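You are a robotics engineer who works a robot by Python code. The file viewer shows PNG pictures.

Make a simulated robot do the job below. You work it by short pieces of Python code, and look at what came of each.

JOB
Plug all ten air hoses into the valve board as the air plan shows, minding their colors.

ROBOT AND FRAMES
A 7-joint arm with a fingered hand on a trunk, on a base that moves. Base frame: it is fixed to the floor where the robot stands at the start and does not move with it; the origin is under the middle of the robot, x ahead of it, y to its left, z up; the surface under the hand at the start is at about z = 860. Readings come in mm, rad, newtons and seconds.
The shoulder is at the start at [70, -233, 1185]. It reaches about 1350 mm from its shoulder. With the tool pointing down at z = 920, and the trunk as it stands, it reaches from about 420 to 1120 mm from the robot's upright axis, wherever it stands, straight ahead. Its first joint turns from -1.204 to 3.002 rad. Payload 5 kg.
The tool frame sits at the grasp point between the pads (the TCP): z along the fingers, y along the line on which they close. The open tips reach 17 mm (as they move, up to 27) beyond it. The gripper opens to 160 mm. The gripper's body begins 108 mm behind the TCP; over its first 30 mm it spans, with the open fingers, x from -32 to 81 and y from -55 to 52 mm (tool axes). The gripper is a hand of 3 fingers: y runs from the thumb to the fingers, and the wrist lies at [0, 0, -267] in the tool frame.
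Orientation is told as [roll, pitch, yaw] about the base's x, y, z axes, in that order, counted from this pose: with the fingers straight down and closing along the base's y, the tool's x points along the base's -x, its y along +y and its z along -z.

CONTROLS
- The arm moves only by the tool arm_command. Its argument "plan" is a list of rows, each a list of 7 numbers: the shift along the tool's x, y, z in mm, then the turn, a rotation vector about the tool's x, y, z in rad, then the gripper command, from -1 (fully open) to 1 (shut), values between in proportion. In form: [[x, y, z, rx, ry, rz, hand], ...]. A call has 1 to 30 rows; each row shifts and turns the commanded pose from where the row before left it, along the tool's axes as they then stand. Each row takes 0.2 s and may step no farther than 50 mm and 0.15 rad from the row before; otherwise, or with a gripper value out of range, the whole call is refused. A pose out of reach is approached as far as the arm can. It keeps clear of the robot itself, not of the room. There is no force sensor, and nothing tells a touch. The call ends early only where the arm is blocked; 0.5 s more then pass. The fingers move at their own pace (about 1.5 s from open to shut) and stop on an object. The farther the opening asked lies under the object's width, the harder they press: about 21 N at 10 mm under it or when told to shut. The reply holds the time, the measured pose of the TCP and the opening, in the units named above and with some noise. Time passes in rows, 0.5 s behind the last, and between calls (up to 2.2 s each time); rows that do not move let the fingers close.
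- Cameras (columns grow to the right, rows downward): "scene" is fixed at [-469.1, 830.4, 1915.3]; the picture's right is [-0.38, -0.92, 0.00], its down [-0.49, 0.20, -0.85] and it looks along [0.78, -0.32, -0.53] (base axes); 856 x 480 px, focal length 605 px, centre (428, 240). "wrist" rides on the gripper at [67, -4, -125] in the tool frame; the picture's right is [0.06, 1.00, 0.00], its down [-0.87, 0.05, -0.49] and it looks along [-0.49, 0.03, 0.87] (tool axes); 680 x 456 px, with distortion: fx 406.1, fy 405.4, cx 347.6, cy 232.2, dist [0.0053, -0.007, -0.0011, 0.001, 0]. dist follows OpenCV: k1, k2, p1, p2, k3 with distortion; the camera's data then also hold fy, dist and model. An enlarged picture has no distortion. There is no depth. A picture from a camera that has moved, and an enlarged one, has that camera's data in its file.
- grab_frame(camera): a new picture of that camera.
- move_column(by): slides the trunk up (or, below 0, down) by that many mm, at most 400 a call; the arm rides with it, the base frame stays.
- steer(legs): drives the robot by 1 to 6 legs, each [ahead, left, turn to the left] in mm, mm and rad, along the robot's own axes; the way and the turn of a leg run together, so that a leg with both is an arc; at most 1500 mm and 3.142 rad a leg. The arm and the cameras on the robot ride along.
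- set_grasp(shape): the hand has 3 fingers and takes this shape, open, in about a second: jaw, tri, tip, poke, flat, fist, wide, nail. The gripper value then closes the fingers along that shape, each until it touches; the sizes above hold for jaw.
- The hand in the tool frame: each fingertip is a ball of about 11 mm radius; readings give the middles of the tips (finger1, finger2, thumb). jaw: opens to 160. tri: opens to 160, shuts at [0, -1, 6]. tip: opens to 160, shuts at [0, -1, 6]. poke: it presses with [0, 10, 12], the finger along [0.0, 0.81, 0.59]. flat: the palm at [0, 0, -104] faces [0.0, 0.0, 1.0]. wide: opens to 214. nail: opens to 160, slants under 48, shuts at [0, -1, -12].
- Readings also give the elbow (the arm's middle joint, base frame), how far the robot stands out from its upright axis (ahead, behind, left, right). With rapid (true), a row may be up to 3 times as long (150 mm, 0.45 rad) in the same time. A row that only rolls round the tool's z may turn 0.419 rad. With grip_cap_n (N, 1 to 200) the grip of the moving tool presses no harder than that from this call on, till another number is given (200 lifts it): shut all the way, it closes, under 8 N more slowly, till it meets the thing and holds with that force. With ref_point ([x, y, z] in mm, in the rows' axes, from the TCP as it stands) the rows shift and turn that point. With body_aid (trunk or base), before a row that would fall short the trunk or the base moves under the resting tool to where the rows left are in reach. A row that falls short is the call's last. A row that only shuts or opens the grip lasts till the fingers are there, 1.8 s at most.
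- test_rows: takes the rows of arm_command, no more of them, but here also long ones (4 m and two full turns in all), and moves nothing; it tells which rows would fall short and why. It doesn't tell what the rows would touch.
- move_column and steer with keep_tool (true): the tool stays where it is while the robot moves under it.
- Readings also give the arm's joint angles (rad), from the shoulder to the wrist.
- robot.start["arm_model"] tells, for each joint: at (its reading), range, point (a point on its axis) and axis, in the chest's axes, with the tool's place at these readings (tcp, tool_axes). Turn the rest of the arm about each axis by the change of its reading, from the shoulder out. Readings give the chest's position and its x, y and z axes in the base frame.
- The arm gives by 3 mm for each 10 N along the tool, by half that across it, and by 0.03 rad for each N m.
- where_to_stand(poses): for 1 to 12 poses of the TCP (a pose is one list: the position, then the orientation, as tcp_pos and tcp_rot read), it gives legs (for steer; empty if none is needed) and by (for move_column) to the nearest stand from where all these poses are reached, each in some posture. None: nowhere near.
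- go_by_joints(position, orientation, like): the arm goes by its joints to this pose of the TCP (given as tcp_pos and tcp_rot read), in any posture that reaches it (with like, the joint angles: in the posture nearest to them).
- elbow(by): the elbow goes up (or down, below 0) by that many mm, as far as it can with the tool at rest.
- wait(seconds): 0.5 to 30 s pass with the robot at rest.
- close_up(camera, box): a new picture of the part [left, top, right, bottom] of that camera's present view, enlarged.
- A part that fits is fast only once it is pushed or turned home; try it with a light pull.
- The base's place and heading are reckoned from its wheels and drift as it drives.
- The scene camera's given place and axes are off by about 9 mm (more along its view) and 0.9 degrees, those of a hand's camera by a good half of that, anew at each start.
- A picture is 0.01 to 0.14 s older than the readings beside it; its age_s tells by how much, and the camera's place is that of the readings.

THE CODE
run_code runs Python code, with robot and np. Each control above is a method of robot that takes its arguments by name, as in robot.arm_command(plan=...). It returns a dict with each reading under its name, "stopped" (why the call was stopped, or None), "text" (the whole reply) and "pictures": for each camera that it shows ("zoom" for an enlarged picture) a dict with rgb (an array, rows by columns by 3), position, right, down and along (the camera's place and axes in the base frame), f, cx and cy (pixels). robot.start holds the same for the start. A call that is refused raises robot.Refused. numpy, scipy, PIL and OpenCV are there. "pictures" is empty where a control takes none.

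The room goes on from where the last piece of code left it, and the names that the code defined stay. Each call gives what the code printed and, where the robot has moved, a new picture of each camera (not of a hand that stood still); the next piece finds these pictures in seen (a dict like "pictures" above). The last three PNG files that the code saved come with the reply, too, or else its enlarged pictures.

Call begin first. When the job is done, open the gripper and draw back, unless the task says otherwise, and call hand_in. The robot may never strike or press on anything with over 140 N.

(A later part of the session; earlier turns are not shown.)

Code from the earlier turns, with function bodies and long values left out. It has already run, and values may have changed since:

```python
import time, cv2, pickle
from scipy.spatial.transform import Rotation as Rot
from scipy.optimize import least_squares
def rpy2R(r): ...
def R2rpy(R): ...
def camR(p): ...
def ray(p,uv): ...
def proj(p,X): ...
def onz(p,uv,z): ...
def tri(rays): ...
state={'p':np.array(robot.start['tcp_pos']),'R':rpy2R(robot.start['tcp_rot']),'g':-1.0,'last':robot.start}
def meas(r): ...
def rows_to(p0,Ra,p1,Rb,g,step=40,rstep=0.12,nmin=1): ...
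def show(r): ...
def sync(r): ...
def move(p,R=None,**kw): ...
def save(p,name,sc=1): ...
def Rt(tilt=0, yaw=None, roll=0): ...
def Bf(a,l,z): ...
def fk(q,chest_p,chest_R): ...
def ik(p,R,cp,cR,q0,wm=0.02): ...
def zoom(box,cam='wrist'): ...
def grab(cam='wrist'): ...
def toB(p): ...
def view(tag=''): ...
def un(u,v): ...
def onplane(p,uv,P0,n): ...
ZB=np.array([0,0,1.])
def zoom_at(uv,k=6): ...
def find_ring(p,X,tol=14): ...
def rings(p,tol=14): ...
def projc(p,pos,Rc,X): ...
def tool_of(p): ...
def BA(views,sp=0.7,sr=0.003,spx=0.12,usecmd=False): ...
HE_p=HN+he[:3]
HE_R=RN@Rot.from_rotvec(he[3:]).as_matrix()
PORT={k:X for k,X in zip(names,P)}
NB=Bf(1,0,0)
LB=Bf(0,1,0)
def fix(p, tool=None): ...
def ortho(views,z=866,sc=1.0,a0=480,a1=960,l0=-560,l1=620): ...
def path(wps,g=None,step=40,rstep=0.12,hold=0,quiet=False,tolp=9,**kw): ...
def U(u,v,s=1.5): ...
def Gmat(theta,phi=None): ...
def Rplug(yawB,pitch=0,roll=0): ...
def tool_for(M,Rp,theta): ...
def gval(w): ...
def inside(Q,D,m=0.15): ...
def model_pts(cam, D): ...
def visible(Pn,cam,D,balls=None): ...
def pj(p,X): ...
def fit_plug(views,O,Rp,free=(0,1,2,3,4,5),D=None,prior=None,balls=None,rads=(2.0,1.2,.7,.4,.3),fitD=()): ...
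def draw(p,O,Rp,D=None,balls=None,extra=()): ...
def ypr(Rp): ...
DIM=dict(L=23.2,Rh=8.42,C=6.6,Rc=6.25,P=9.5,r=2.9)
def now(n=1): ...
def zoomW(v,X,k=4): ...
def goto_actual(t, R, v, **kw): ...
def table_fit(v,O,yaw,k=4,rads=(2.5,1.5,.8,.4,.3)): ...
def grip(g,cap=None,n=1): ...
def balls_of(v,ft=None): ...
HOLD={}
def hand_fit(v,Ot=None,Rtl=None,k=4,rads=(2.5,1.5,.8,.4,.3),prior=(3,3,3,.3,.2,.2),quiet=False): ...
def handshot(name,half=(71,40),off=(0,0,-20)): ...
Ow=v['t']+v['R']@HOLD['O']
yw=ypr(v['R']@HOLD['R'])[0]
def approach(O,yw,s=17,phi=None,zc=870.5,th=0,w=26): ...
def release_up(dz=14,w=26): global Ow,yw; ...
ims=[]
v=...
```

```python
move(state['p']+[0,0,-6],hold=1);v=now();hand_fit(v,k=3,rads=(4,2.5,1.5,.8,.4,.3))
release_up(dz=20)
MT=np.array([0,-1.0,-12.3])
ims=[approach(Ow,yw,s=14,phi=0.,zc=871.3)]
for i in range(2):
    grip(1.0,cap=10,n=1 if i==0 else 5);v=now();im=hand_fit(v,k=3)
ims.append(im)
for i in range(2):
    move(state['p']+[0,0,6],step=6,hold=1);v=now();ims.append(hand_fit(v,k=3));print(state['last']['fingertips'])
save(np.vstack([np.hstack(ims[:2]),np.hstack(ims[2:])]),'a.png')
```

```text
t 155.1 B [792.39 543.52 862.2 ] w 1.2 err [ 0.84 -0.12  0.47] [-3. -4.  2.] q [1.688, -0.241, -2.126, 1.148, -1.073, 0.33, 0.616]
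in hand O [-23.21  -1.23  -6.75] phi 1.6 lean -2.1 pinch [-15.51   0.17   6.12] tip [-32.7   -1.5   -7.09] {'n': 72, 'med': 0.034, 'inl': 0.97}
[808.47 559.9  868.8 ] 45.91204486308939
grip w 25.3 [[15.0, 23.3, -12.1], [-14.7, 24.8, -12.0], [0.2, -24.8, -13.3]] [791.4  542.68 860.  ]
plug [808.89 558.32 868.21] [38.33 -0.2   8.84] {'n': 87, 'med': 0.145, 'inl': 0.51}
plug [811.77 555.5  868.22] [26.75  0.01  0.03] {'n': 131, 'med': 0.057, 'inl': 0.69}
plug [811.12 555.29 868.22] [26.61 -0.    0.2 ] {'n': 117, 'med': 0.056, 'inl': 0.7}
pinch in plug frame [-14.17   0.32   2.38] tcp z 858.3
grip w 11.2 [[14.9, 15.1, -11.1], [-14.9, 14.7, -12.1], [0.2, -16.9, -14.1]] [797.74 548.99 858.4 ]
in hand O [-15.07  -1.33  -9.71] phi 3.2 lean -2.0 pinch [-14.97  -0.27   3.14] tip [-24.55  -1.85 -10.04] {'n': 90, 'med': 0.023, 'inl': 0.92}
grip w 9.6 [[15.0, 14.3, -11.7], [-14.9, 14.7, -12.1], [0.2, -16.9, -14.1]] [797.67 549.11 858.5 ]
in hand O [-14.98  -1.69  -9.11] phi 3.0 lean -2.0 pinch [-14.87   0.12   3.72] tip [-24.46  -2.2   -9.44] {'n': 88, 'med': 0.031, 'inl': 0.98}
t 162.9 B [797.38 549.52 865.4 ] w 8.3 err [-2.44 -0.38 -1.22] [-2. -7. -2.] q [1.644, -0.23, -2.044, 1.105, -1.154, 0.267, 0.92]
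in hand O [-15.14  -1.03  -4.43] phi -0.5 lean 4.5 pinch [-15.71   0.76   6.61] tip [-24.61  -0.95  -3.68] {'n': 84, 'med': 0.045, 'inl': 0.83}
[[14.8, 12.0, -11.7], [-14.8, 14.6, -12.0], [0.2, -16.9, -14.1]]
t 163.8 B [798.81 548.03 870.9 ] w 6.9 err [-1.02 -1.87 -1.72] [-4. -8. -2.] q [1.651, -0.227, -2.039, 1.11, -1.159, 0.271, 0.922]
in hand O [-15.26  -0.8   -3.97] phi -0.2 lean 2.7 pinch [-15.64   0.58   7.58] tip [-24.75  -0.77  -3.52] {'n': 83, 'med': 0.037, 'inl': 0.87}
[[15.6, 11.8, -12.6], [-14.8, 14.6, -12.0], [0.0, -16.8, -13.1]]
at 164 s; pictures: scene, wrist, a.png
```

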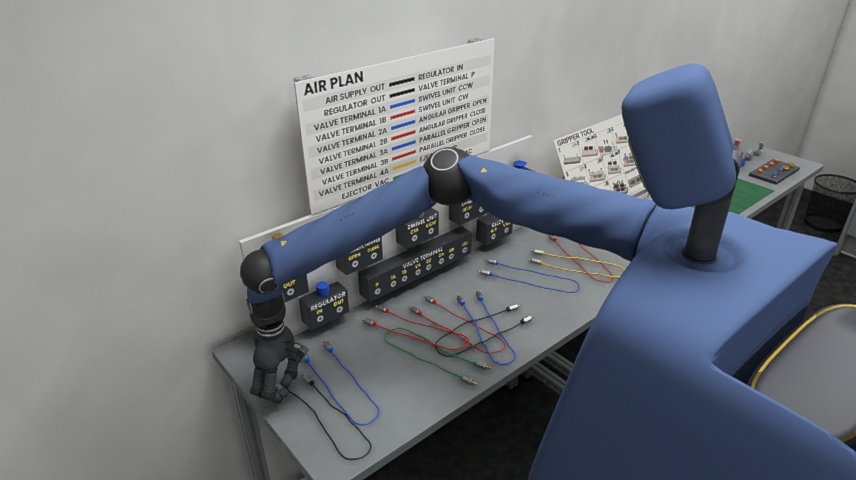

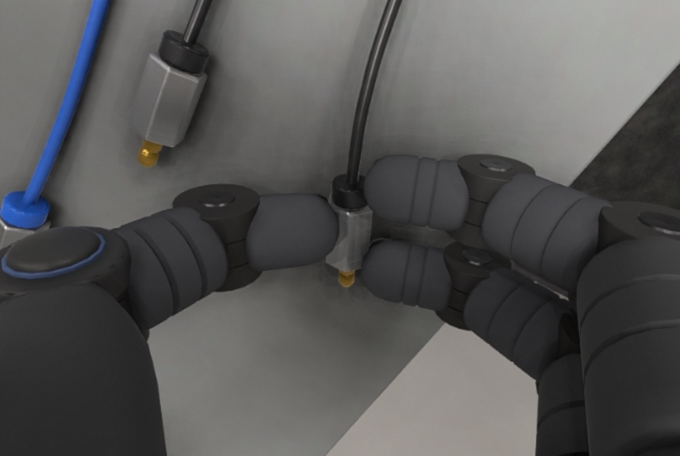

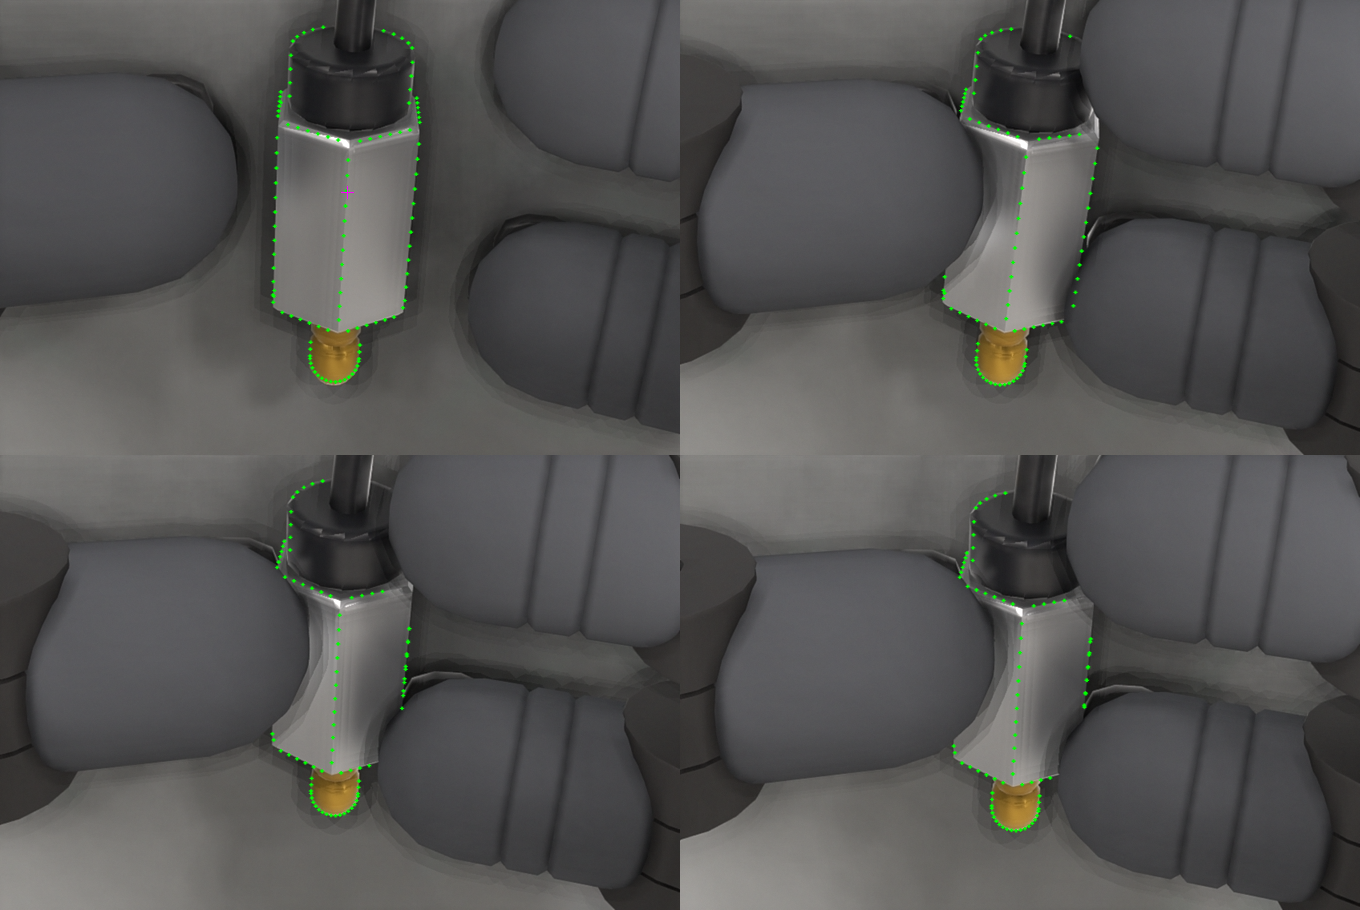

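```python
ims=[]
move(state['p']+[0,0,40],step=8,hold=1);v=now();ims.append(hand_fit(v,k=4));print(state['last']['fingertips'])
r=robot.wait(seconds=5);state['last']=r;v=now();ims.append(hand_fit(v,k=4));print(state['last']['fingertips'],r['width'])
save(np.hstack(ims),'a.png')
handshot('b',off=(0,0,-10))
```

```text
t 165.3 B [798.42 548.46 910.4 ] w 6.6 err [-1.41 -1.43 -2.22] [-2. -7. -2.] q [1.696, -0.216, -2.018, 1.138, -1.18, 0.297, 0.932]
in hand O [-14.32  -0.79  -5.23] phi -0.4 lean 1.1 pinch [-14.46   0.36   6.78] tip [-23.82  -0.72  -5.04] {'n': 72, 'med': 0.072, 'inl': 0.74}
[[14.8, 13.8, -11.8], [-14.8, 14.6, -12.0], [0.0, -16.4, -13.5]]
in hand O [-14.2   -0.66  -5.58] phi -0.3 lean 0.7 pinch [-14.28   0.06   6.55] tip [-23.7   -0.61  -5.47] {'n': 71, 'med': 0.069, 'inl': 0.8}
[[14.8, 13.8, -11.8], [-14.8, 14.6, -12.0], [0.0, -16.4, -13.5]] 6.6
b mm/px 0.4050164940512096 [[14.8, 13.8, -11.8], [-14.8, 14.6, -12.0], [0.0, -16.4, -13.5]]
at 170 s; pictures: scene, wrist, a.png, b.png
```

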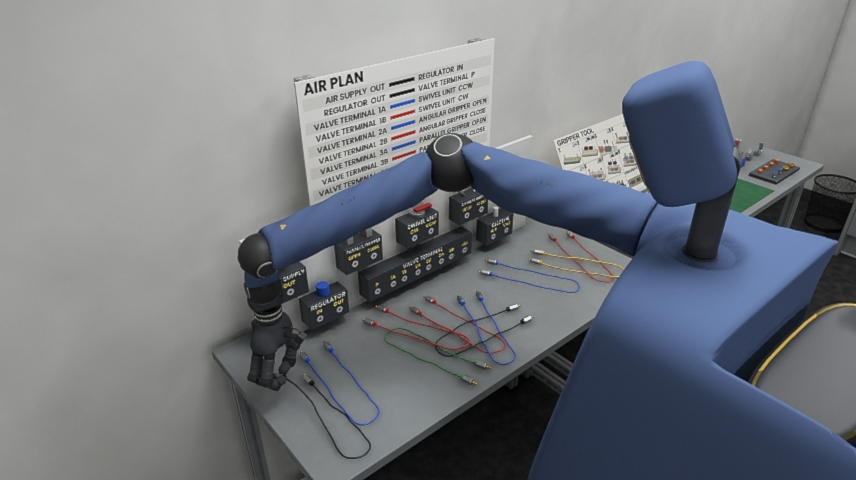

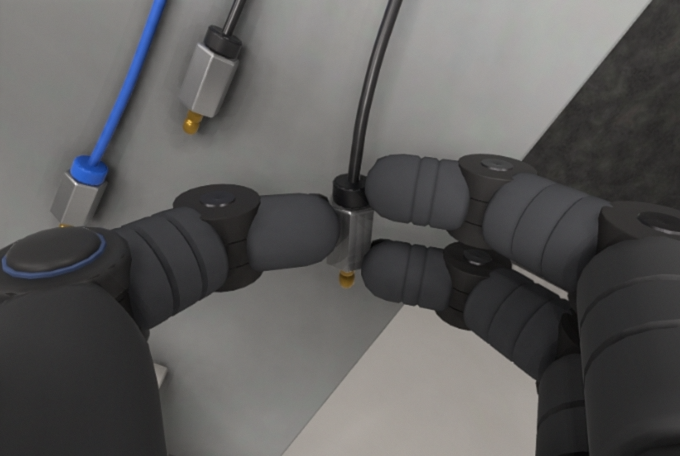

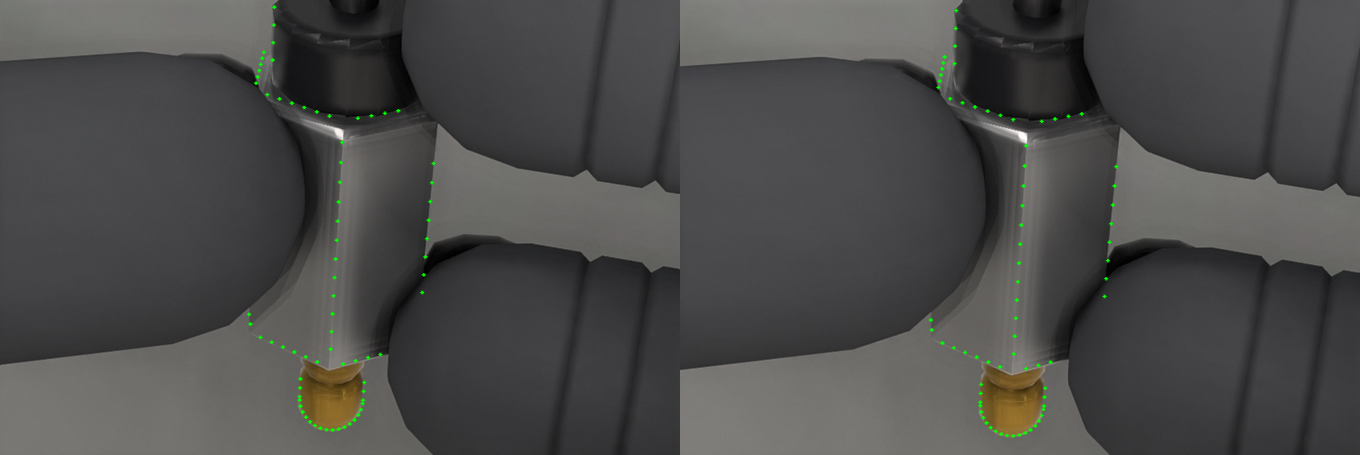

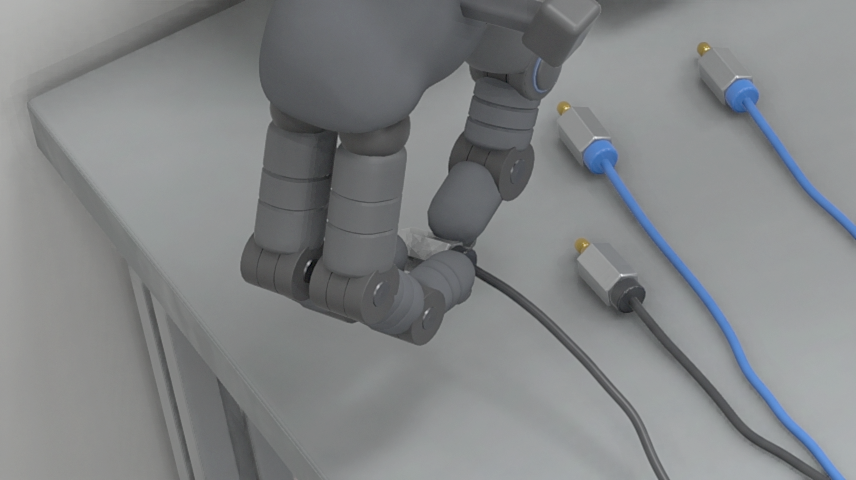

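```python
def plug_now(v): return v['t']+v['R']@HOLD['O'],v['R']@HOLD['R']
def plug_to(O,Rp,v,**kw):
    R=Rp@HOLD['R'].T;return goto_actual(O-R@HOLD['O'],R,v,**kw)
R=Rplug(0)@Gmat(0,0).T
goto_actual(Bf(795,545,885),R,v,hold=1)
v=now();goto_actual(Bf(795,545,864),R,v,step=8,hold=1)
v=now();hand_fit(v,k=3)
release_up(dz=16)
ims=[approach(Ow,yw,s=26.5,phi=0.,zc=871.3)]
grip(1.0,cap=15,n=1);grip(1.0,n=5);v=now();ims.append(hand_fit(v,k=3))
move(state['p']+[0,0,12],step=4,hold=1);v=now();ims.append(hand_fit(v,k=3,rads=(4,2.5,1.5,.8,.4,.3)));print(state['last']['fingertips'])
move(state['p']+[0,0,24],step=8,hold=3);v=now();ims.append(hand_fit(v,k=3));print(state['last']['fingertips'])
save(np.vstack([np.hstack(ims[:2]),np.hstack(ims[2:])]),'a.png')
```

```text
t 171.4 B [793.24 545.25 885.9 ] w 6.6 err [-3.29 -1.44 -1.57] [-3. -5.  2.] q [1.618, -0.197, -1.939, 1.115, -1.246, 0.199, 1.34]
t 172.7 B [795.16 545.7  864.1 ] w 6.6 err [-2.83 -1.11 -1.45] [-2. -4.  6.] q [1.59, -0.206, -1.953, 1.091, -1.232, 0.187, 1.326]
in hand O [-15.35  -0.67  -4.39] phi 0.0 lean 1.0 pinch [-15.49   0.06   7.64] tip [-24.85  -0.67  -4.23] {'n': 79, 'med': 0.037, 'inl': 0.89}
[810.89 545.09 867.83] 0.22217184017642921
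grip w 23.8 [[14.5, 23.4, -11.7], [-15.0, 22.8, -11.0], [0.9, -25.8, -13.7]] [795.19 545.8  864.  ]
plug [810.46 544.57 868.2 ] [ 0.28  0.   -0.77] {'n': 133, 'med': 0.045, 'inl': 0.8}
plug [810.   544.14 868.2 ] [ 0.32 -0.   -0.19] {'n': 131, 'med': 0.066, 'inl': 0.77}
plug [809.31 544.32 868.2 ] [0.43 0.   0.07] {'n': 116, 'med': 0.057, 'inl': 0.76}
pinch in plug frame [-24.76   2.15   1.96] tcp z 857.9
grip w 14.7 [[14.8, 16.0, -12.5], [-14.7, 17.7, -11.8], [0.1, -17.3, -13.2]] [784.92 546.77 857.9 ]
grip w 5.7 [[14.8, 3.8, -12.9], [-14.7, 17.7, -11.8], [0.4, -17.0, -13.7]] [784.76 546.61 857.7 ]
in hand O [-30.05  -0.91  -6.6 ] phi 4.5 lean -12.9 pinch [-27.92   5.16  11.39] tip [-39.28  -1.63  -8.72] {'n': 69, 'med': 0.133, 'inl': 0.57}
t 180.4 B [782.99 546.63 869.8 ] w 1.7 err [-3.33 -1.28 -2.32] [-2. -5.  6.] q [1.62, -0.199, -1.955, 1.14, -1.227, 0.201, 1.365]
in hand O [-25.99   0.8   -4.61] phi -2.2 lean 2.5 pinch [-26.35   4.75   4.6 ] tip [-35.47   1.17  -4.2 ] {'n': 78, 'med': 0.043, 'inl': 0.95}
[[15.0, 4.6, -12.2], [-14.7, 14.9, -10.7], [0.3, -15.0, -14.1]]
t 181.7 B [786.65 546.97 893.8 ] w 1.6 err [ 0.33 -0.94 -2.32] [-2. -5.  6.] q [1.649, -0.195, -1.948, 1.15, -1.237, 0.222, 1.372]
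in hand O [-26.07   0.73  -4.27] phi -1.9 lean 2.8 pinch [-26.48   4.86   4.75] tip [-35.55   1.04  -3.8 ] {'n': 76, 'med': 0.06, 'inl': 0.86}
[[15.0, 4.6, -12.2], [-14.7, 14.9, -10.7], [0.3, -15.0, -14.1]]
at 182 s; pictures: scene, wrist, a.png
```

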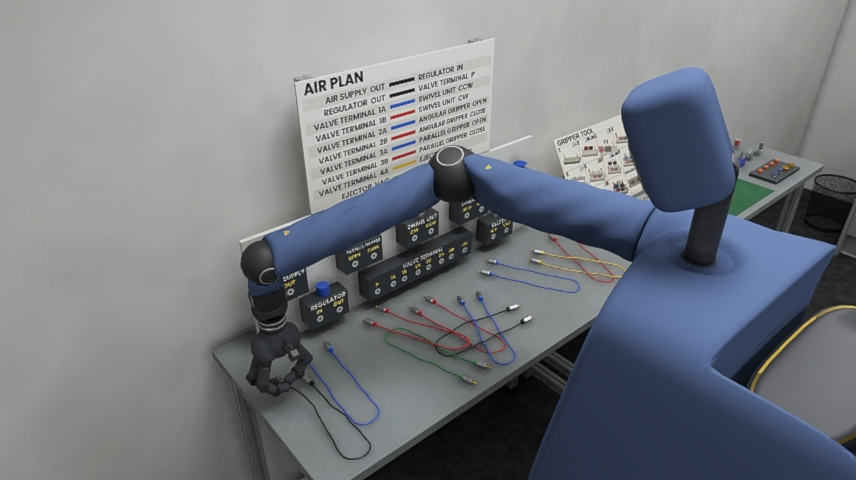

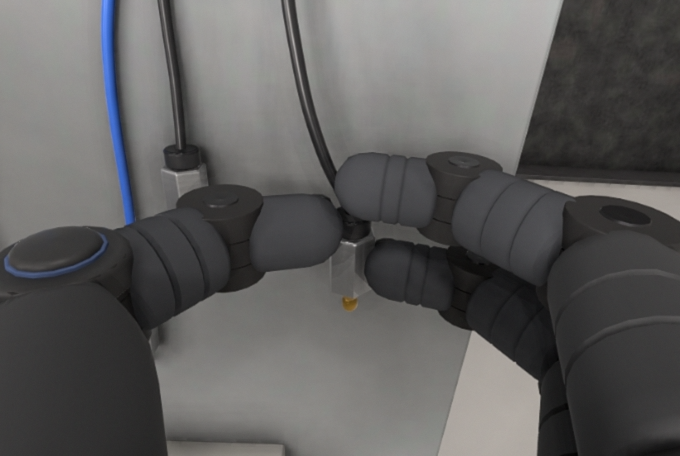

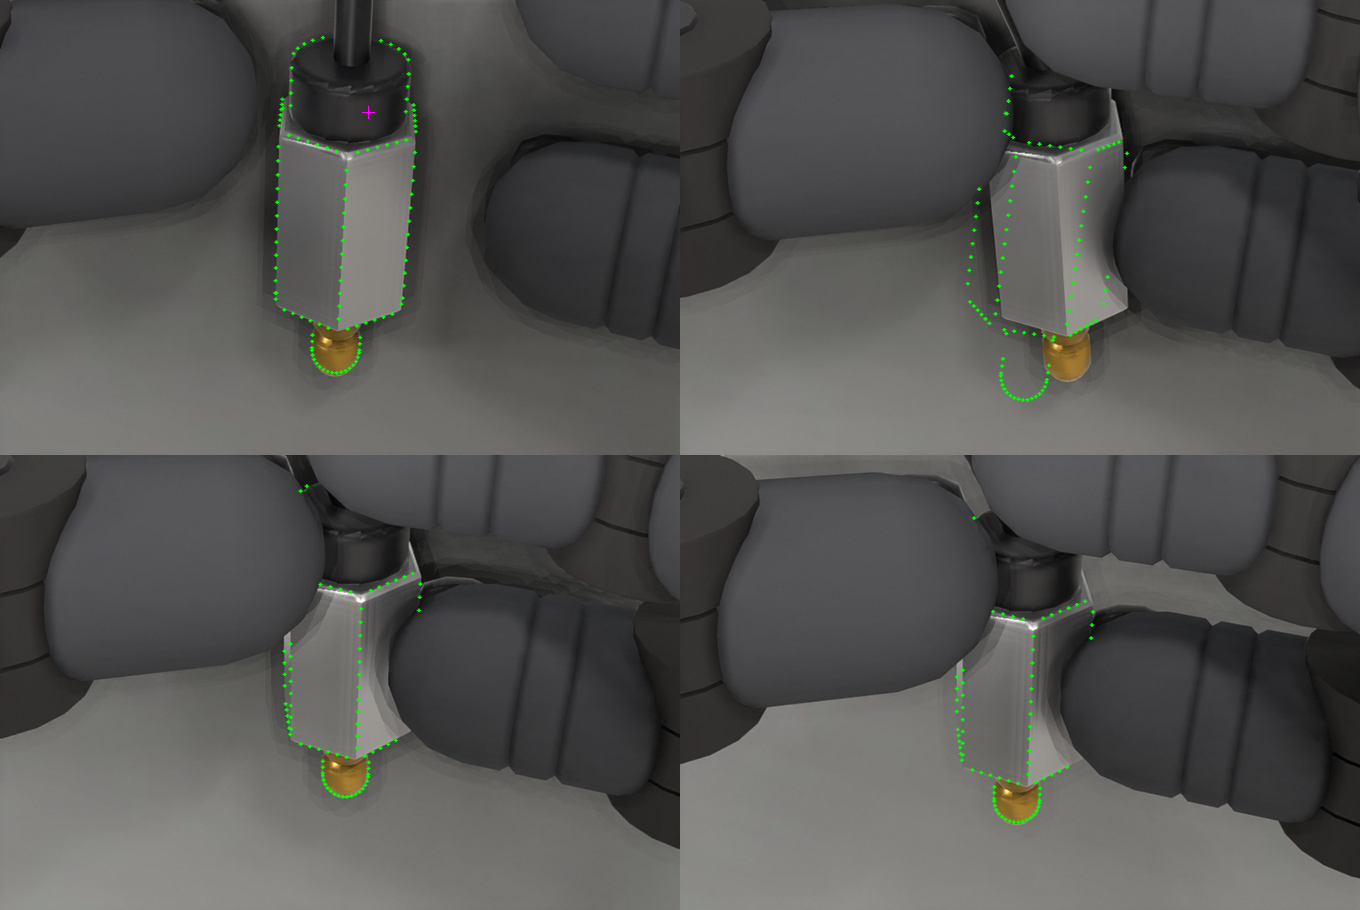

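```python
RR=8.0
def ring_edges(z,X,rad=1.6,R_=None):
    R_=RR if R_ is None else R_
    an=np.linspace(0,2*np.pi,90,endpoint=False);dv=np.outer(np.cos(an),LB)+np.outer(np.sin(an),ZB)
    ss=np.arange(-rad,rad,.02)
    Q=X+dv[:,None]*(R_+ss)[None,:,None];uv=pj(z,Q.reshape(-1,3)).reshape(90,-1,2).astype(np.float32)
    im=cv2.GaussianBlur(z['rgb'].astype(np.float32).mean(2),(0,0),1.0)
    pr=cv2.remap(im,uv[...,0],uv[...,1],cv2.INTER_LINEAR,borderMode=cv2.BORDER_CONSTANT,borderValue=-1000)
    out=[];idx=[]
    for i in range(90):
        p_=pr[i]
        if p_.min()<0: continue
        g=p_[:-8]-p_[8:];j=np.argmax(g)+4
        a_,b_=p_[max(0,j-14)],p_[min(len(p_)-1,j+14)]
        if a_-b_<25 or a_<1.5*b_: continue
        seg=p_[max(0,j-14):j+15];k=np.argmax(seg<(a_+b_)/2)+max(0,j-14)
        out.append(uv[i,k]);idx.append(i)
    return np.array(out)
def locate(v,ports,k=5,fitR=False,quiet=False,sp=1.0):
    # refine the tool pose of v on port rings; gives a new v
    zs=[]
    for n in ports:
        uv=pj(v,PORT[n])[0]
        if 20<uv[0]<660 and 15<uv[1]<440: zs.append((n,zoom_at(uv,k)))
    t,R=v['t'].copy(),v['R'].copy();Rr=RR
    for rad in (3.0,1.5,.7):
        obs=[]
        for n,z in zs:
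            e=ring_edges(fix(z,(t,R)),PORT[n],rad,Rr)
            if len(e)>=25: obs.append((n,z,e))
        if not obs: print('no ring');return v
        def f(x):
            t2=v['t']+x[:3];R2=Rot.from_rotvec(x[3:6]/1000).as_matrix()@v['R'];res=[]
            pos=t2+R2@HE_p;Rc=R2@HE_R
            for n,z,e in obs:
                d=np.c_[(e[:,0]-z['cx'])/z['f'],(e[:,1]-z['cy'])/z['f'],np.ones(len(e))]@Rc.T
                Q=pos+d*(((PORT[n]-pos)@NB)/(d@NB))[:,None]
                res.append((np.linalg.norm(Q-PORT[n],axis=1)-RR-x[6])/.08)
            return np.concatenate(res+[x[:3]/sp*.5,x[3:6]/1.5*.5,[x[6]/(1 if fitR else .01)]])
        s=least_squares(f,np.zeros(7),loss='soft_l1',f_scale=1.0);x=s.x
        t=v['t']+x[:3];R=Rot.from_rotvec(x[3:6]/1000).as_matrix()@v['R'];Rr=RR+x[6]
    if not quiet: print('locate',[(o[0],len(o[2])) for o in obs],'d',toB(x[:3]),x[3:6],'R %.3f'%Rr,'res %.3f'%(np.median(np.abs(s.fun[:-7]))*.08))
    return fix(v,(t,R))
def rel(v,n):
    O,Rp=plug_now(v);tip=O+Rp[:,0]*(DIM['P']+DIM['r'])
    e=toB(tip-PORT[n]);print('  tip-port',e,'ypr',ypr(Rp),'tool tilt %.1f'%np.degrees(np.arcsin(v['R'][:,2]@NB)));return e
def plug_at(n,gap,pitch=0,roll=0,yaw=0,dl=0,dz=0):
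    Rp=Rplug(yaw,pitch,roll);tip=PORT[n]-NB*gap+LB*dl+ZB*dz
    return tip-Rp[:,0]*(DIM['P']+DIM['r']),Rp
move(state['p']+[0,0,40],step=20)
v=now();O,Rp=plug_at('RIN',70,dz=15);plug_to(O,Rp,v,step=25,hold=1)
v=now();v=locate(v,['RIN','ROUT'],fitR=True);im0=hand_fit(v);rel(v,'RIN')
O,Rp=plug_at('RIN',25);plug_to(O,Rp,v,step=15,hold=2)
v=now();v=locate(v,['RIN','ROUT'],fitR=True);im1=hand_fit(v);rel(v,'RIN')
save(np.hstack([im0,im1]),'a.png')
```

```text
t 182.6 B [785.17 546.59 934.6 ] w 1.6 err [-1.15 -1.32 -1.52] [-2. -5.  6.] q [1.681, -0.187, -1.922, 1.169, -1.265, 0.236, 1.375]
STOPPED [797.81 452.89 934.3 ] [810.21 363.68 932.4 ] time_s: 183.8
tcp_pos: [628.8, 668.0, 934.3]
tcp_rot: [-0.448, -0.038, 0.303]
width: 0.1
shape: nail
fingertips: [[15.5, 1.5, -12.1], [-14.8, 14.1, -11.3], [-0.1, -15.4, -13.0]]
joint angles: [1.759, -0.4, -2.26, 1.012, -1.463, 0.415, 1.3]
elbow: [467.1, 430.5, 1438.2]
out of reach, approached as far as the arm can: row 5 (row 5: joint 2, 5 at its end (1 is at the shoulder); short by 22.0 mm and 0.122 rad)
joints allow a turn about the tool's z of: [1.571, -4.189]
trunk travel left (down, up): [-752.0, 188.0]
robot x, y, heading: [-75.3, 245.0, 0.302]
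stands out: [848.0, 280.0, 418.0, 324.0]
chest position: [-69.5, 247.3, 1366.9]
chest axes: [[0.9538, 0.3005, -0.0051], [-0.3005, 0.9538, -0.0001], [0.0049, 0.0017, 1.0]]
Traceback (most recent call last):
  File "code33", line 4, in plug_to
    R=Rp@HOLD['R'].T;return goto_actual(O-R@HOLD['O'],R,v,**kw)
                            ~~~~~~~~~~~^^^^^^^^^^^^^^^^^^^^^^^^
  File "code20", line 14, in goto_actual
    return move(state['p']+(t-v['t']),R@v['R'].T@state['R'],**kw)
  File "code3", line 35, in move
    def move(p,R=None,**kw): return path([(p,R)],**kw)
                                    ~~~~^^^^^^^^^^^^^^
  File "code14", line 19, in path
    raise RuntimeError('stopped')
RuntimeError: stopped
at 184 s; pictures: scene, wrist
```

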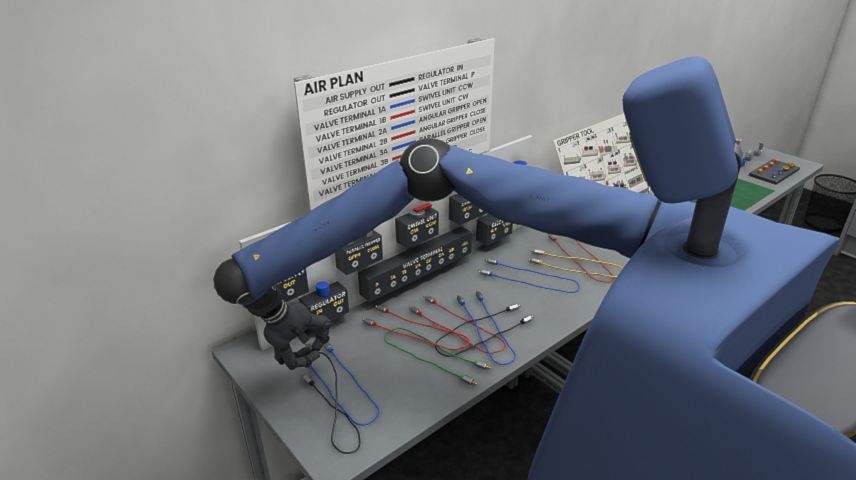

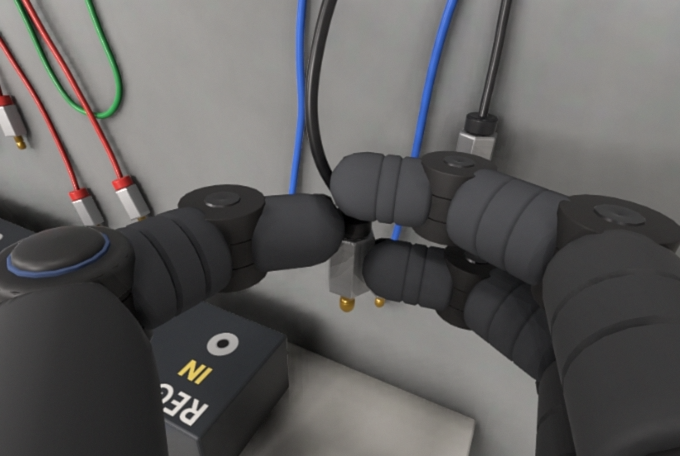

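```python
def noroll(Rtl):
    u=Rtl[:,0];up=np.array([0,0,-1.]);up-=u*(up@u);up/=np.linalg.norm(up)
    return np.array([u,np.cross(up,u),up]).T
def plug_now(v): return v['t']+v['R']@HOLD['O'],v['R']@noroll(HOLD['R'])
def plug_to(O,Rp,v,**kw):
    R=Rp@noroll(HOLD['R']).T;return goto_actual(O-R@HOLD['O'],R,v,**kw)
print(np.degrees(Rot.from_matrix(noroll(HOLD['R']).T@HOLD['R']).as_rotvec()))
v=now();im0=hand_fit(v)
O,Rp=plug_at('RIN',70,dz=15);plug_to(O,Rp,v,step=25,hold=1)
v=now();v=locate(v,['RIN','ROUT'],fitR=True);im0=hand_fit(v);rel(v,'RIN')
O,Rp=plug_at('RIN',25);plug_to(O,Rp,v,step=15,hold=2)
v=now();v=locate(v,['RIN','ROUT'],fitR=True);im1=hand_fit(v);rel(v,'RIN');print(state['last']['fingertips'])
save(np.hstack([im0,im1]),'a.png')
```

```text
[53.16 -0.   -0.  ]
in hand O [-26.37   0.09  -4.56] phi 0.2 lean 0.8 pinch [-26.46   5.37   5.2 ] tip [-35.87   0.06  -4.44] {'n': 71, 'med': 0.036, 'inl': 0.96}
t 185.3 B [807.94 366.67 928.  ] w 0.1 err [-0.78 -0.19 -1.53] [-7. -2. -1.] q [1.789, 0.08, -2.087, 1.477, -1.096, 0.241, 1.405]
locate [('RIN', 90), ('ROUT', 90)] d [-0.5  -0.27  0.39] [-0.48  1.01  0.12] R 9.091 res 0.019
in hand O [-27.12   0.33  -3.31] phi 0.6 lean 0.7 pinch [-27.21   6.15   6.29] tip [-36.61   0.23  -3.19] {'n': 69, 'med': 0.055, 'inl': 0.91}
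  tip-port [-71.06  -0.05  12.95] ypr [-0.49  0.12 -0.37] tool tilt 0.8
t 187.4 B [855.25 367.04 918.2 ] w 0.1 err [0.47 0.44 1.54] [-3. -7. -0.] q [1.766, 0.045, -2.119, 1.337, -1.075, 0.29, 1.311]
locate [('RIN', 90), ('ROUT', 90)] d [-0.36 -0.28 -0.28] [-0.79  1.69 -0.53] R 9.089 res 0.020
in hand O [-26.62   0.33  -3.97] phi 0.9 lean 1.0 pinch [-26.74   5.49   5.87] tip [-36.12   0.17  -3.8 ] {'n': 69, 'med': 0.03, 'inl': 0.97}
  tip-port [-24.39   0.67   2.71] ypr [-0.33 -0.14  0.23] tool tilt 0.9
[[15.2, 1.7, -11.1], [-14.8, 14.1, -11.3], [-0.5, -14.1, -13.3]]
at 187 s; pictures: scene, wrist, a.png
```

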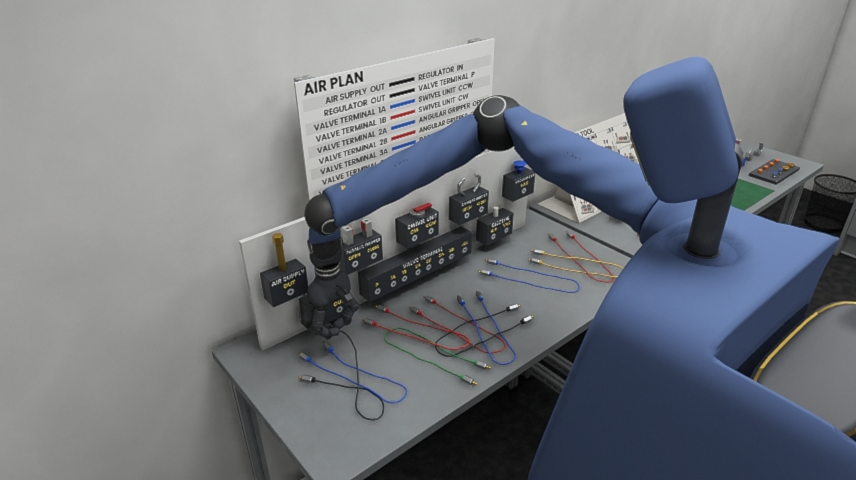

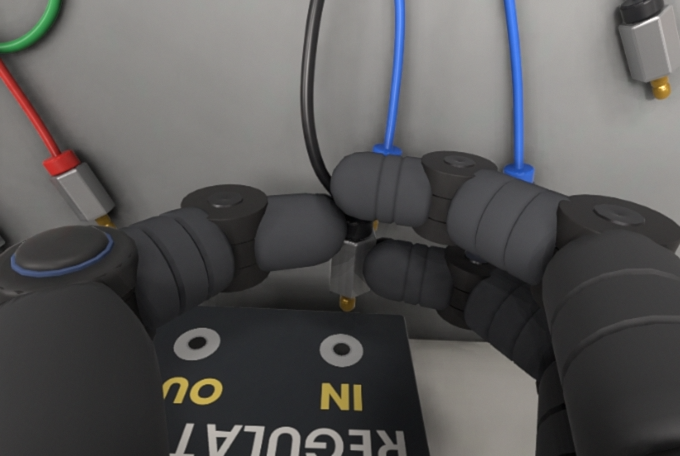

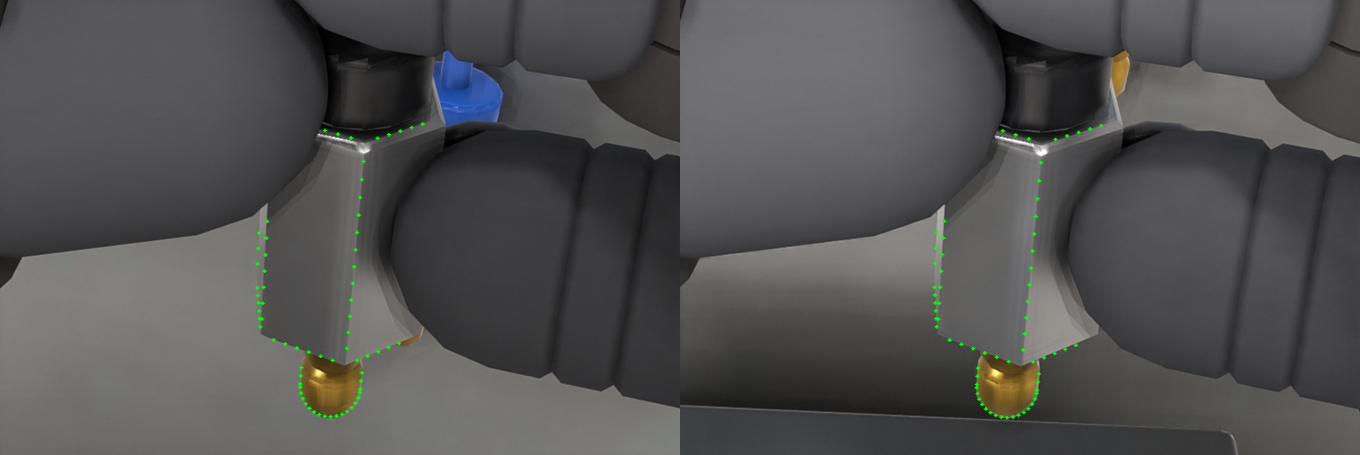

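```python
RR=9.09
def look(n,others=(),k=4):
    v=now();v=locate(v,[n]+list(others));im=hand_fit(v,k=k);e=rel(v,n);return v,im,e
O,Rp=plug_at('RIN',8,pitch=3,dz=.3);plug_to(O,Rp,v,step=8,hold=2)
v,im0,e=look('RIN',['ROUT'])
O,Rp=plug_at('RIN',3,pitch=3,dz=.3);plug_to(O,Rp,v,step=4,hold=2)
v,im1,e=look('RIN',['ROUT'])
save(np.hstack([im0,im1]),'a.png')
handshot('b',off=(-10,0,-50),half=(107,60))
```

```text
t 188.5 B [870.26 366.18 913.  ] w 0.1 err [-1.21  0.48  0.87] [-4. -0. -1.] q [1.763, 0.04, -2.128, 1.326, -1.059, 0.243, 1.306]
locate [('RIN', 83), ('ROUT', 61)] d [ 0.05  0.29 -0.12] [-0.94  1.69 -1.23] R 9.086 res 0.020
in hand O [-25.72   0.3   -5.  ] phi 0.9 lean 1.9 pinch [-25.92   4.37   5.04] tip [-35.21   0.15  -4.69] {'n': 71, 'med': 0.025, 'inl': 0.96}
  tip-port [-9.72  0.42  0.82] ypr [-0.1   1.76  0.  ] tool tilt 3.7
t 189.4 B [878.12 366.89 911.1 ] w 0.1 err [-0.24  1.67  0.3 ] [-0.  2. -6.] q [1.766, 0.037, -2.143, 1.323, -1.037, 0.234, 1.311]
locate [('RIN', 81), ('ROUT', 40)] d [-0.57 -0.83 -0.15] [-1.17  0.6   1.06] R 9.088 res 0.022
in hand O [-26.42   0.32  -4.29] phi 0.9 lean 1.1 pinch [-26.55   5.2    5.66] tip [-35.92   0.17  -4.1 ] {'n': 69, 'med': 0.032, 'inl': 0.94}
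  tip-port [-1.84 -0.25 -0.74] ypr [-0.07  3.7   0.11] tool tilt 4.8
b mm/px 0.6531879950082715 [[15.2, 1.7, -11.1], [-14.8, 14.1, -11.3], [-0.5, -14.1, -13.3]]
at 189 s; pictures: scene, wrist, a.png, b.png
```

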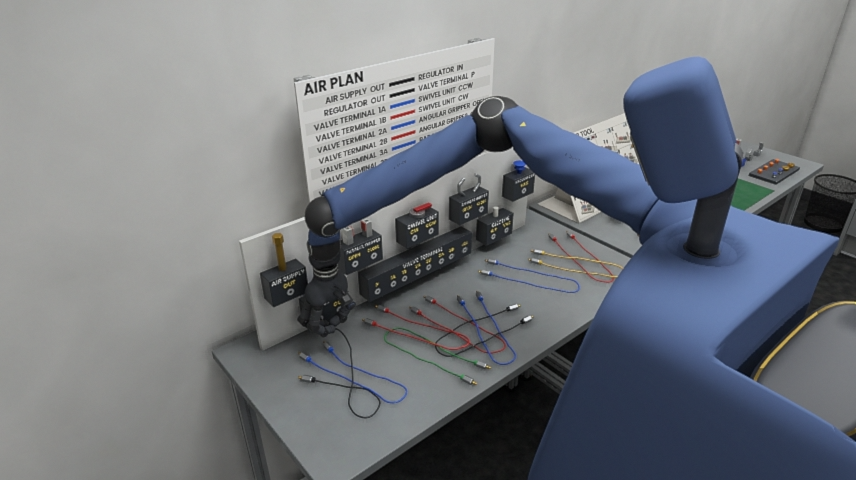

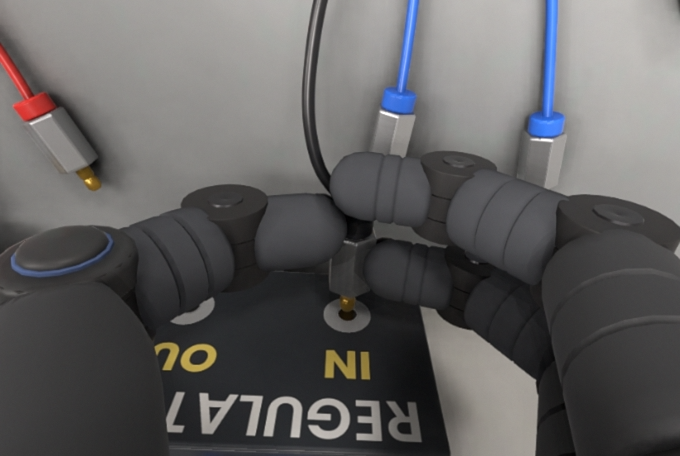

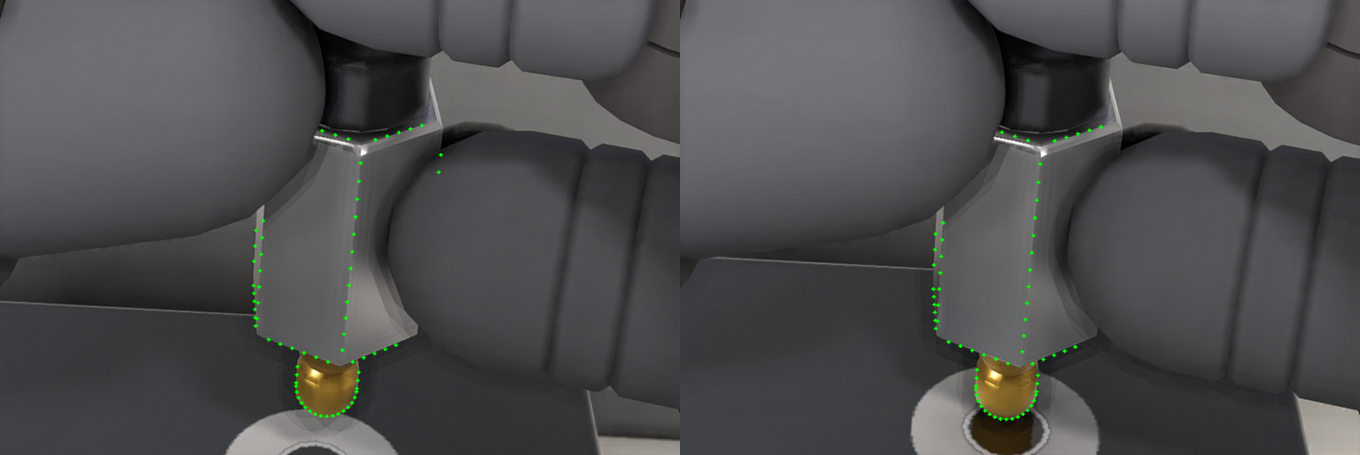

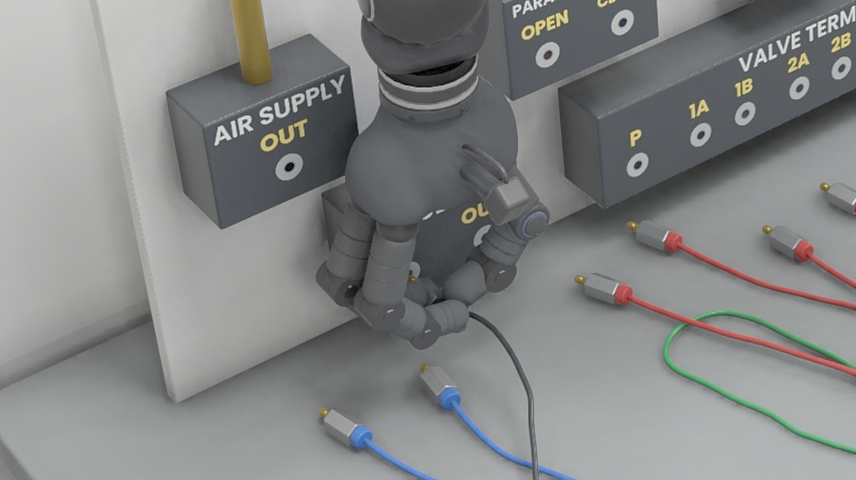

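```python
move(state['p']+[0,0,.9]+NB*2+LB*.2,hold=1,quiet=True)
ims=[]
for i in range(4):
    move(state['p']+NB*3,hold=1);v,im,e=look('RIN');ims.append(im)
    if HOLD['O'][0]>-23.5: break
while len(ims)<4: ims.append(ims[-1]*0)
save(np.vstack([np.hstack(ims[:2]),np.hstack(ims[2:])]),'a.png')
```

```text
t 190.8 B [880.33 365.9  912.  ] w 0.1 err [-3.04  0.48  0.3 ] [-0.  1. -6.] q [1.766, 0.033, -2.145, 1.311, -1.038, 0.239, 1.302]
locate [('RIN', 67)] d [ 0.78 -0.04  0.18] [-0.31  1.05 -0.08] R 9.090 res 0.021
in hand O [-25.32   0.13  -5.84] phi 1.1 lean 2.4 pinch [-25.54   3.56   4.39] tip [-34.82  -0.05  -5.44] {'n': 70, 'med': 0.042, 'inl': 0.77}
  tip-port [ 0.46 -0.01  1.98] ypr [-0.29  2.53  0.16] tool tilt 4.9
t 191.2 B [883.47 365.24 913.1 ] w 0.1 err [-2.89 -0.18  1.4 ] [-0.  0. -3.] q [1.765, 0.031, -2.145, 1.302, -1.038, 0.243, 1.297]
locate [('RIN', 63)] d [ 0.26  0.73 -0.66] [ 0.1  -0.36 -0.6 ] R 9.090 res 0.020
in hand O [-24.48   0.4   -4.45] phi 0.3 lean 5.5 pinch [-25.11   3.63   4.38] tip [-33.94   0.36  -3.55] {'n': 58, 'med': 0.056, 'inl': 0.74}
  tip-port [ 2.35  0.13 -0.3 ] ypr [ 0.62 -0.41  0.07] tool tilt 5.1
t 191.7 B [885.41 365.06 912.1 ] w 0.1 err [-3.96 -0.35  0.4 ] [-1.  0. -3.] q [1.763, 0.03, -2.147, 1.293, -1.04, 0.246, 1.292]
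locate [('RIN', 60)] d [-0.48  0.44  0.09] [ 0.17 -0.59 -0.73] R 9.090 res 0.020
in hand O [-22.24   0.3   -5.85] phi 0.1 lean 8.5 pinch [-22.95   1.75   2.88] tip [-31.63   0.27  -4.44] {'n': 56, 'med': 0.084, 'inl': 0.73}
  tip-port [1.64 0.05 0.24] ypr [ 0.75 -3.48  0.08] tool tilt 5.0
at 192 s; pictures: scene, wrist, a.png
```

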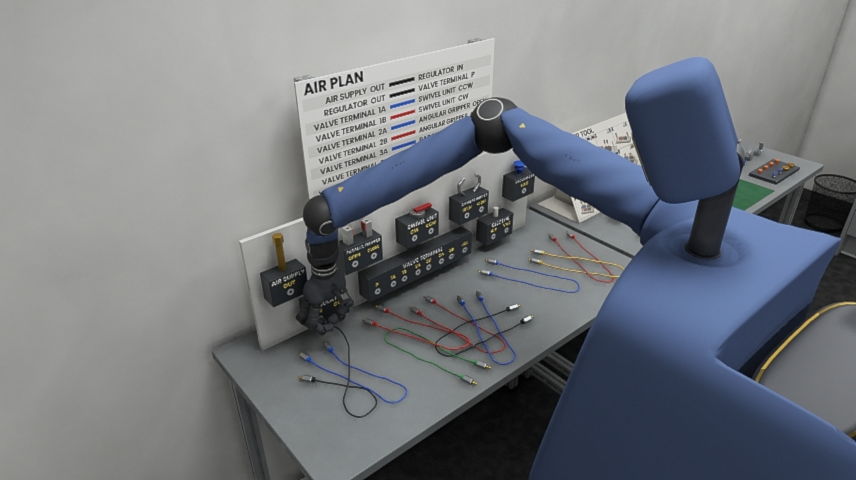

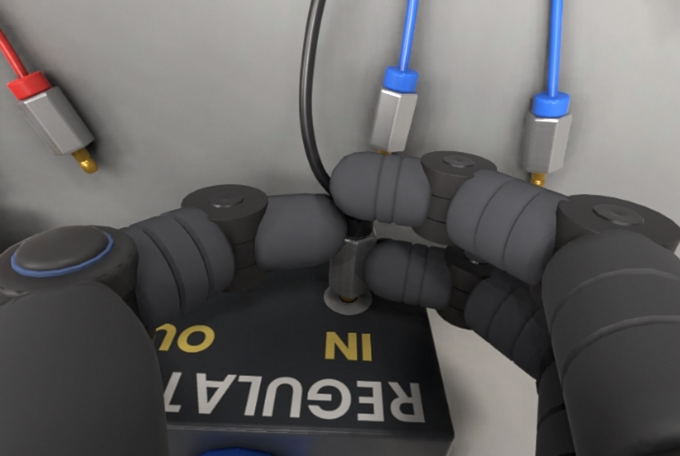

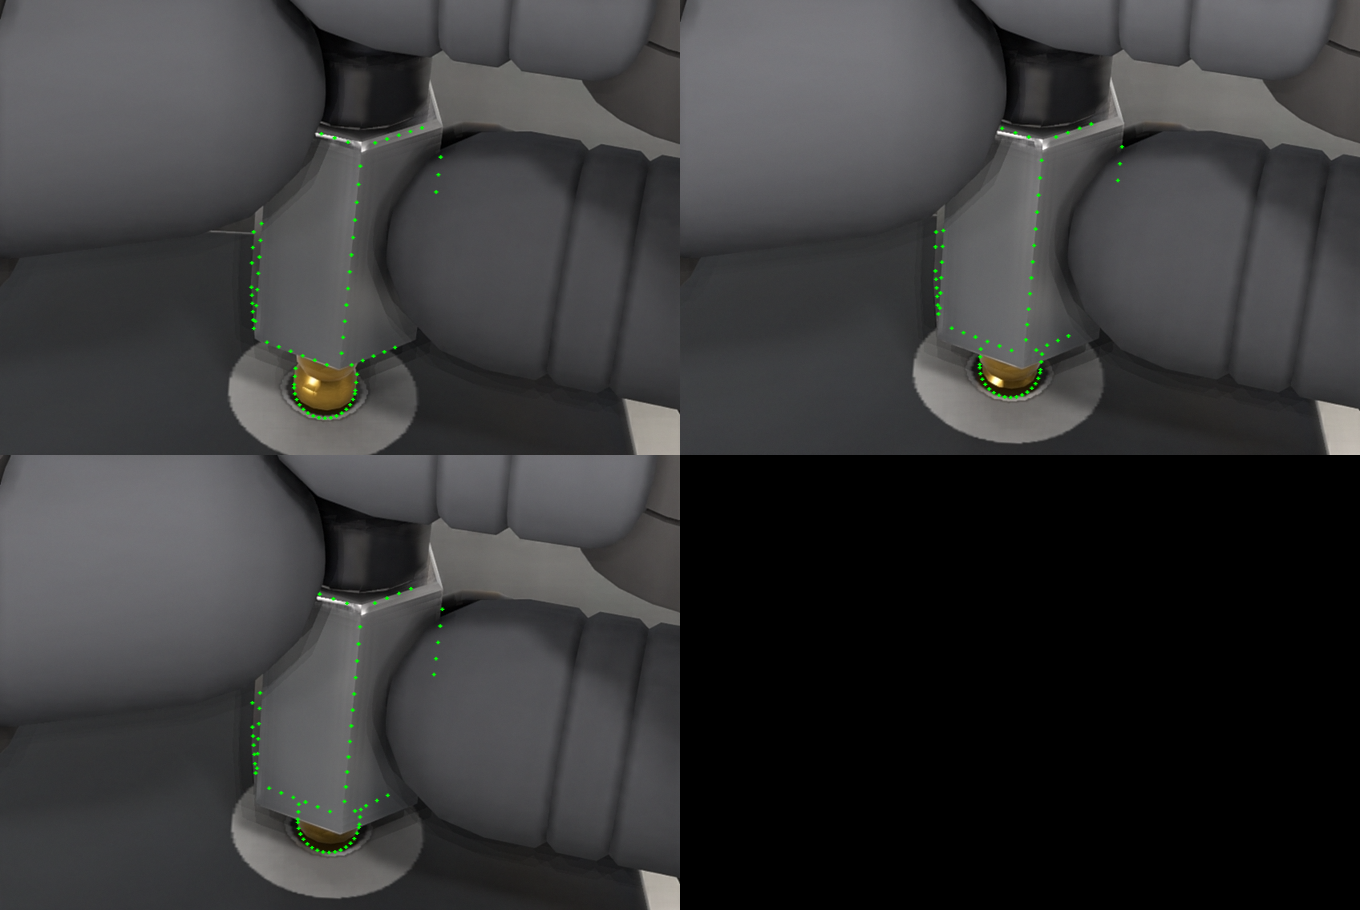

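```python
_model_pts=model_pts
NOTIP=[False]
def model_pts(cam,D):
    Pn,Tn,Wn,Kd=_model_pts(cam,D)
    if NOTIP[0]: Wn=np.where(np.isin(Kd,(4,6)),0,Wn)
    return Pn,Tn,Wn,Kd
HOLD['O']=np.array([-26.5,.3,-4.2]);u=np.array([-1,-.015,.02]);u/=np.linalg.norm(u)
HOLD['R']=noroll(np.array([u,u,u]).T)@Rot.from_euler('x',-7,degrees=True).as_matrix()
def look_in(n,others=()):
    v=now();v=locate(v,[n]+list(others),quiet=True);NOTIP[0]=True
    try: im=hand_fit(v,rads=(1.2,.7,.4,.3),prior=(.6,.5,.15,.2,.01,.03))
    finally: NOTIP[0]=False
    e=rel(v,n);print('  tool',toB(v['t']),'cmd',toB(state['p']),state['last']['fingertips']);return v,im,e
ims=[]
v,im,e=look_in('RIN');ims.append(im)
for i in range(3):
    move(state['p']+NB*3,hold=1,quiet=True);v,im,e=look_in('RIN');ims.append(im)
save(np.vstack([np.hstack(ims[:2]),np.hstack(ims[2:])]),'a.png')
```

```text
in hand O [-26.72   0.34  -4.26] phi 0.7 lean -1.0 pinch [-26.56  -2.42   8.32] tip [-36.22   0.23  -4.43] {'n': 47, 'med': 0.039, 'inl': 0.94}
  tip-port [6.21 0.05 1.1 ] ypr [0.22 6.04 0.13] tool tilt 5.0
  tool [885.37 365.81 912.3 ] cmd [889.36 365.42 911.7 ] [[15.2, 1.7, -11.1], [-14.8, 14.1, -11.3], [-0.5, -14.1, -13.3]]
in hand O [-26.79   0.09  -4.36] phi 1.4 lean -1.7 pinch [-26.52  -2.56   8.52] tip [-36.29  -0.14  -4.63] {'n': 46, 'med': 0.035, 'inl': 0.89}
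  tip-port [7.02 0.04 0.86] ypr [-0.56  6.75  0.17] tool tilt 5.1
  tool [886.13 366.22 911.79] cmd [892.36 365.42 911.7 ] [[15.2, 1.7, -11.1], [-14.8, 14.1, -11.3], [-0.5, -14.1, -13.3]]
in hand O [-27.31  -0.17  -4.45] phi 4.0 lean -9.2 pinch [-25.58  -3.71  11.84] tip [-36.66  -0.83  -5.97] {'n': 44, 'med': 0.098, 'inl': 0.64}
  tip-port [ 9.8  -0.35  2.67] ypr [-3.16 14.19  0.29] tool tilt 5.0
  tool [888.71 366.6  911.92] cmd [895.36 365.42 911.7 ] [[15.2, 1.7, -11.1], [-14.8, 14.1, -11.3], [-0.5, -14.1, -13.3]]
in hand O [-26.25   0.05  -4.3 ] phi 4.5 lean -9.9 pinch [-24.31  -3.84  12.17] tip [-35.58  -0.69  -5.93] {'n': 43, 'med': 0.059, 'inl': 0.6}
  tip-port [ 9.81 -0.23  2.52] ypr [-3.57 14.86  0.39] tool tilt 5.0
  tool [889.8  366.54 911.89] cmd [898.36 365.42 911.7 ] [[15.2, 1.7, -11.1], [-15.3, 15.1, -11.1], [-0.5, -14.1, -13.3]]
at 193 s; pictures: scene, wrist, a.png
```

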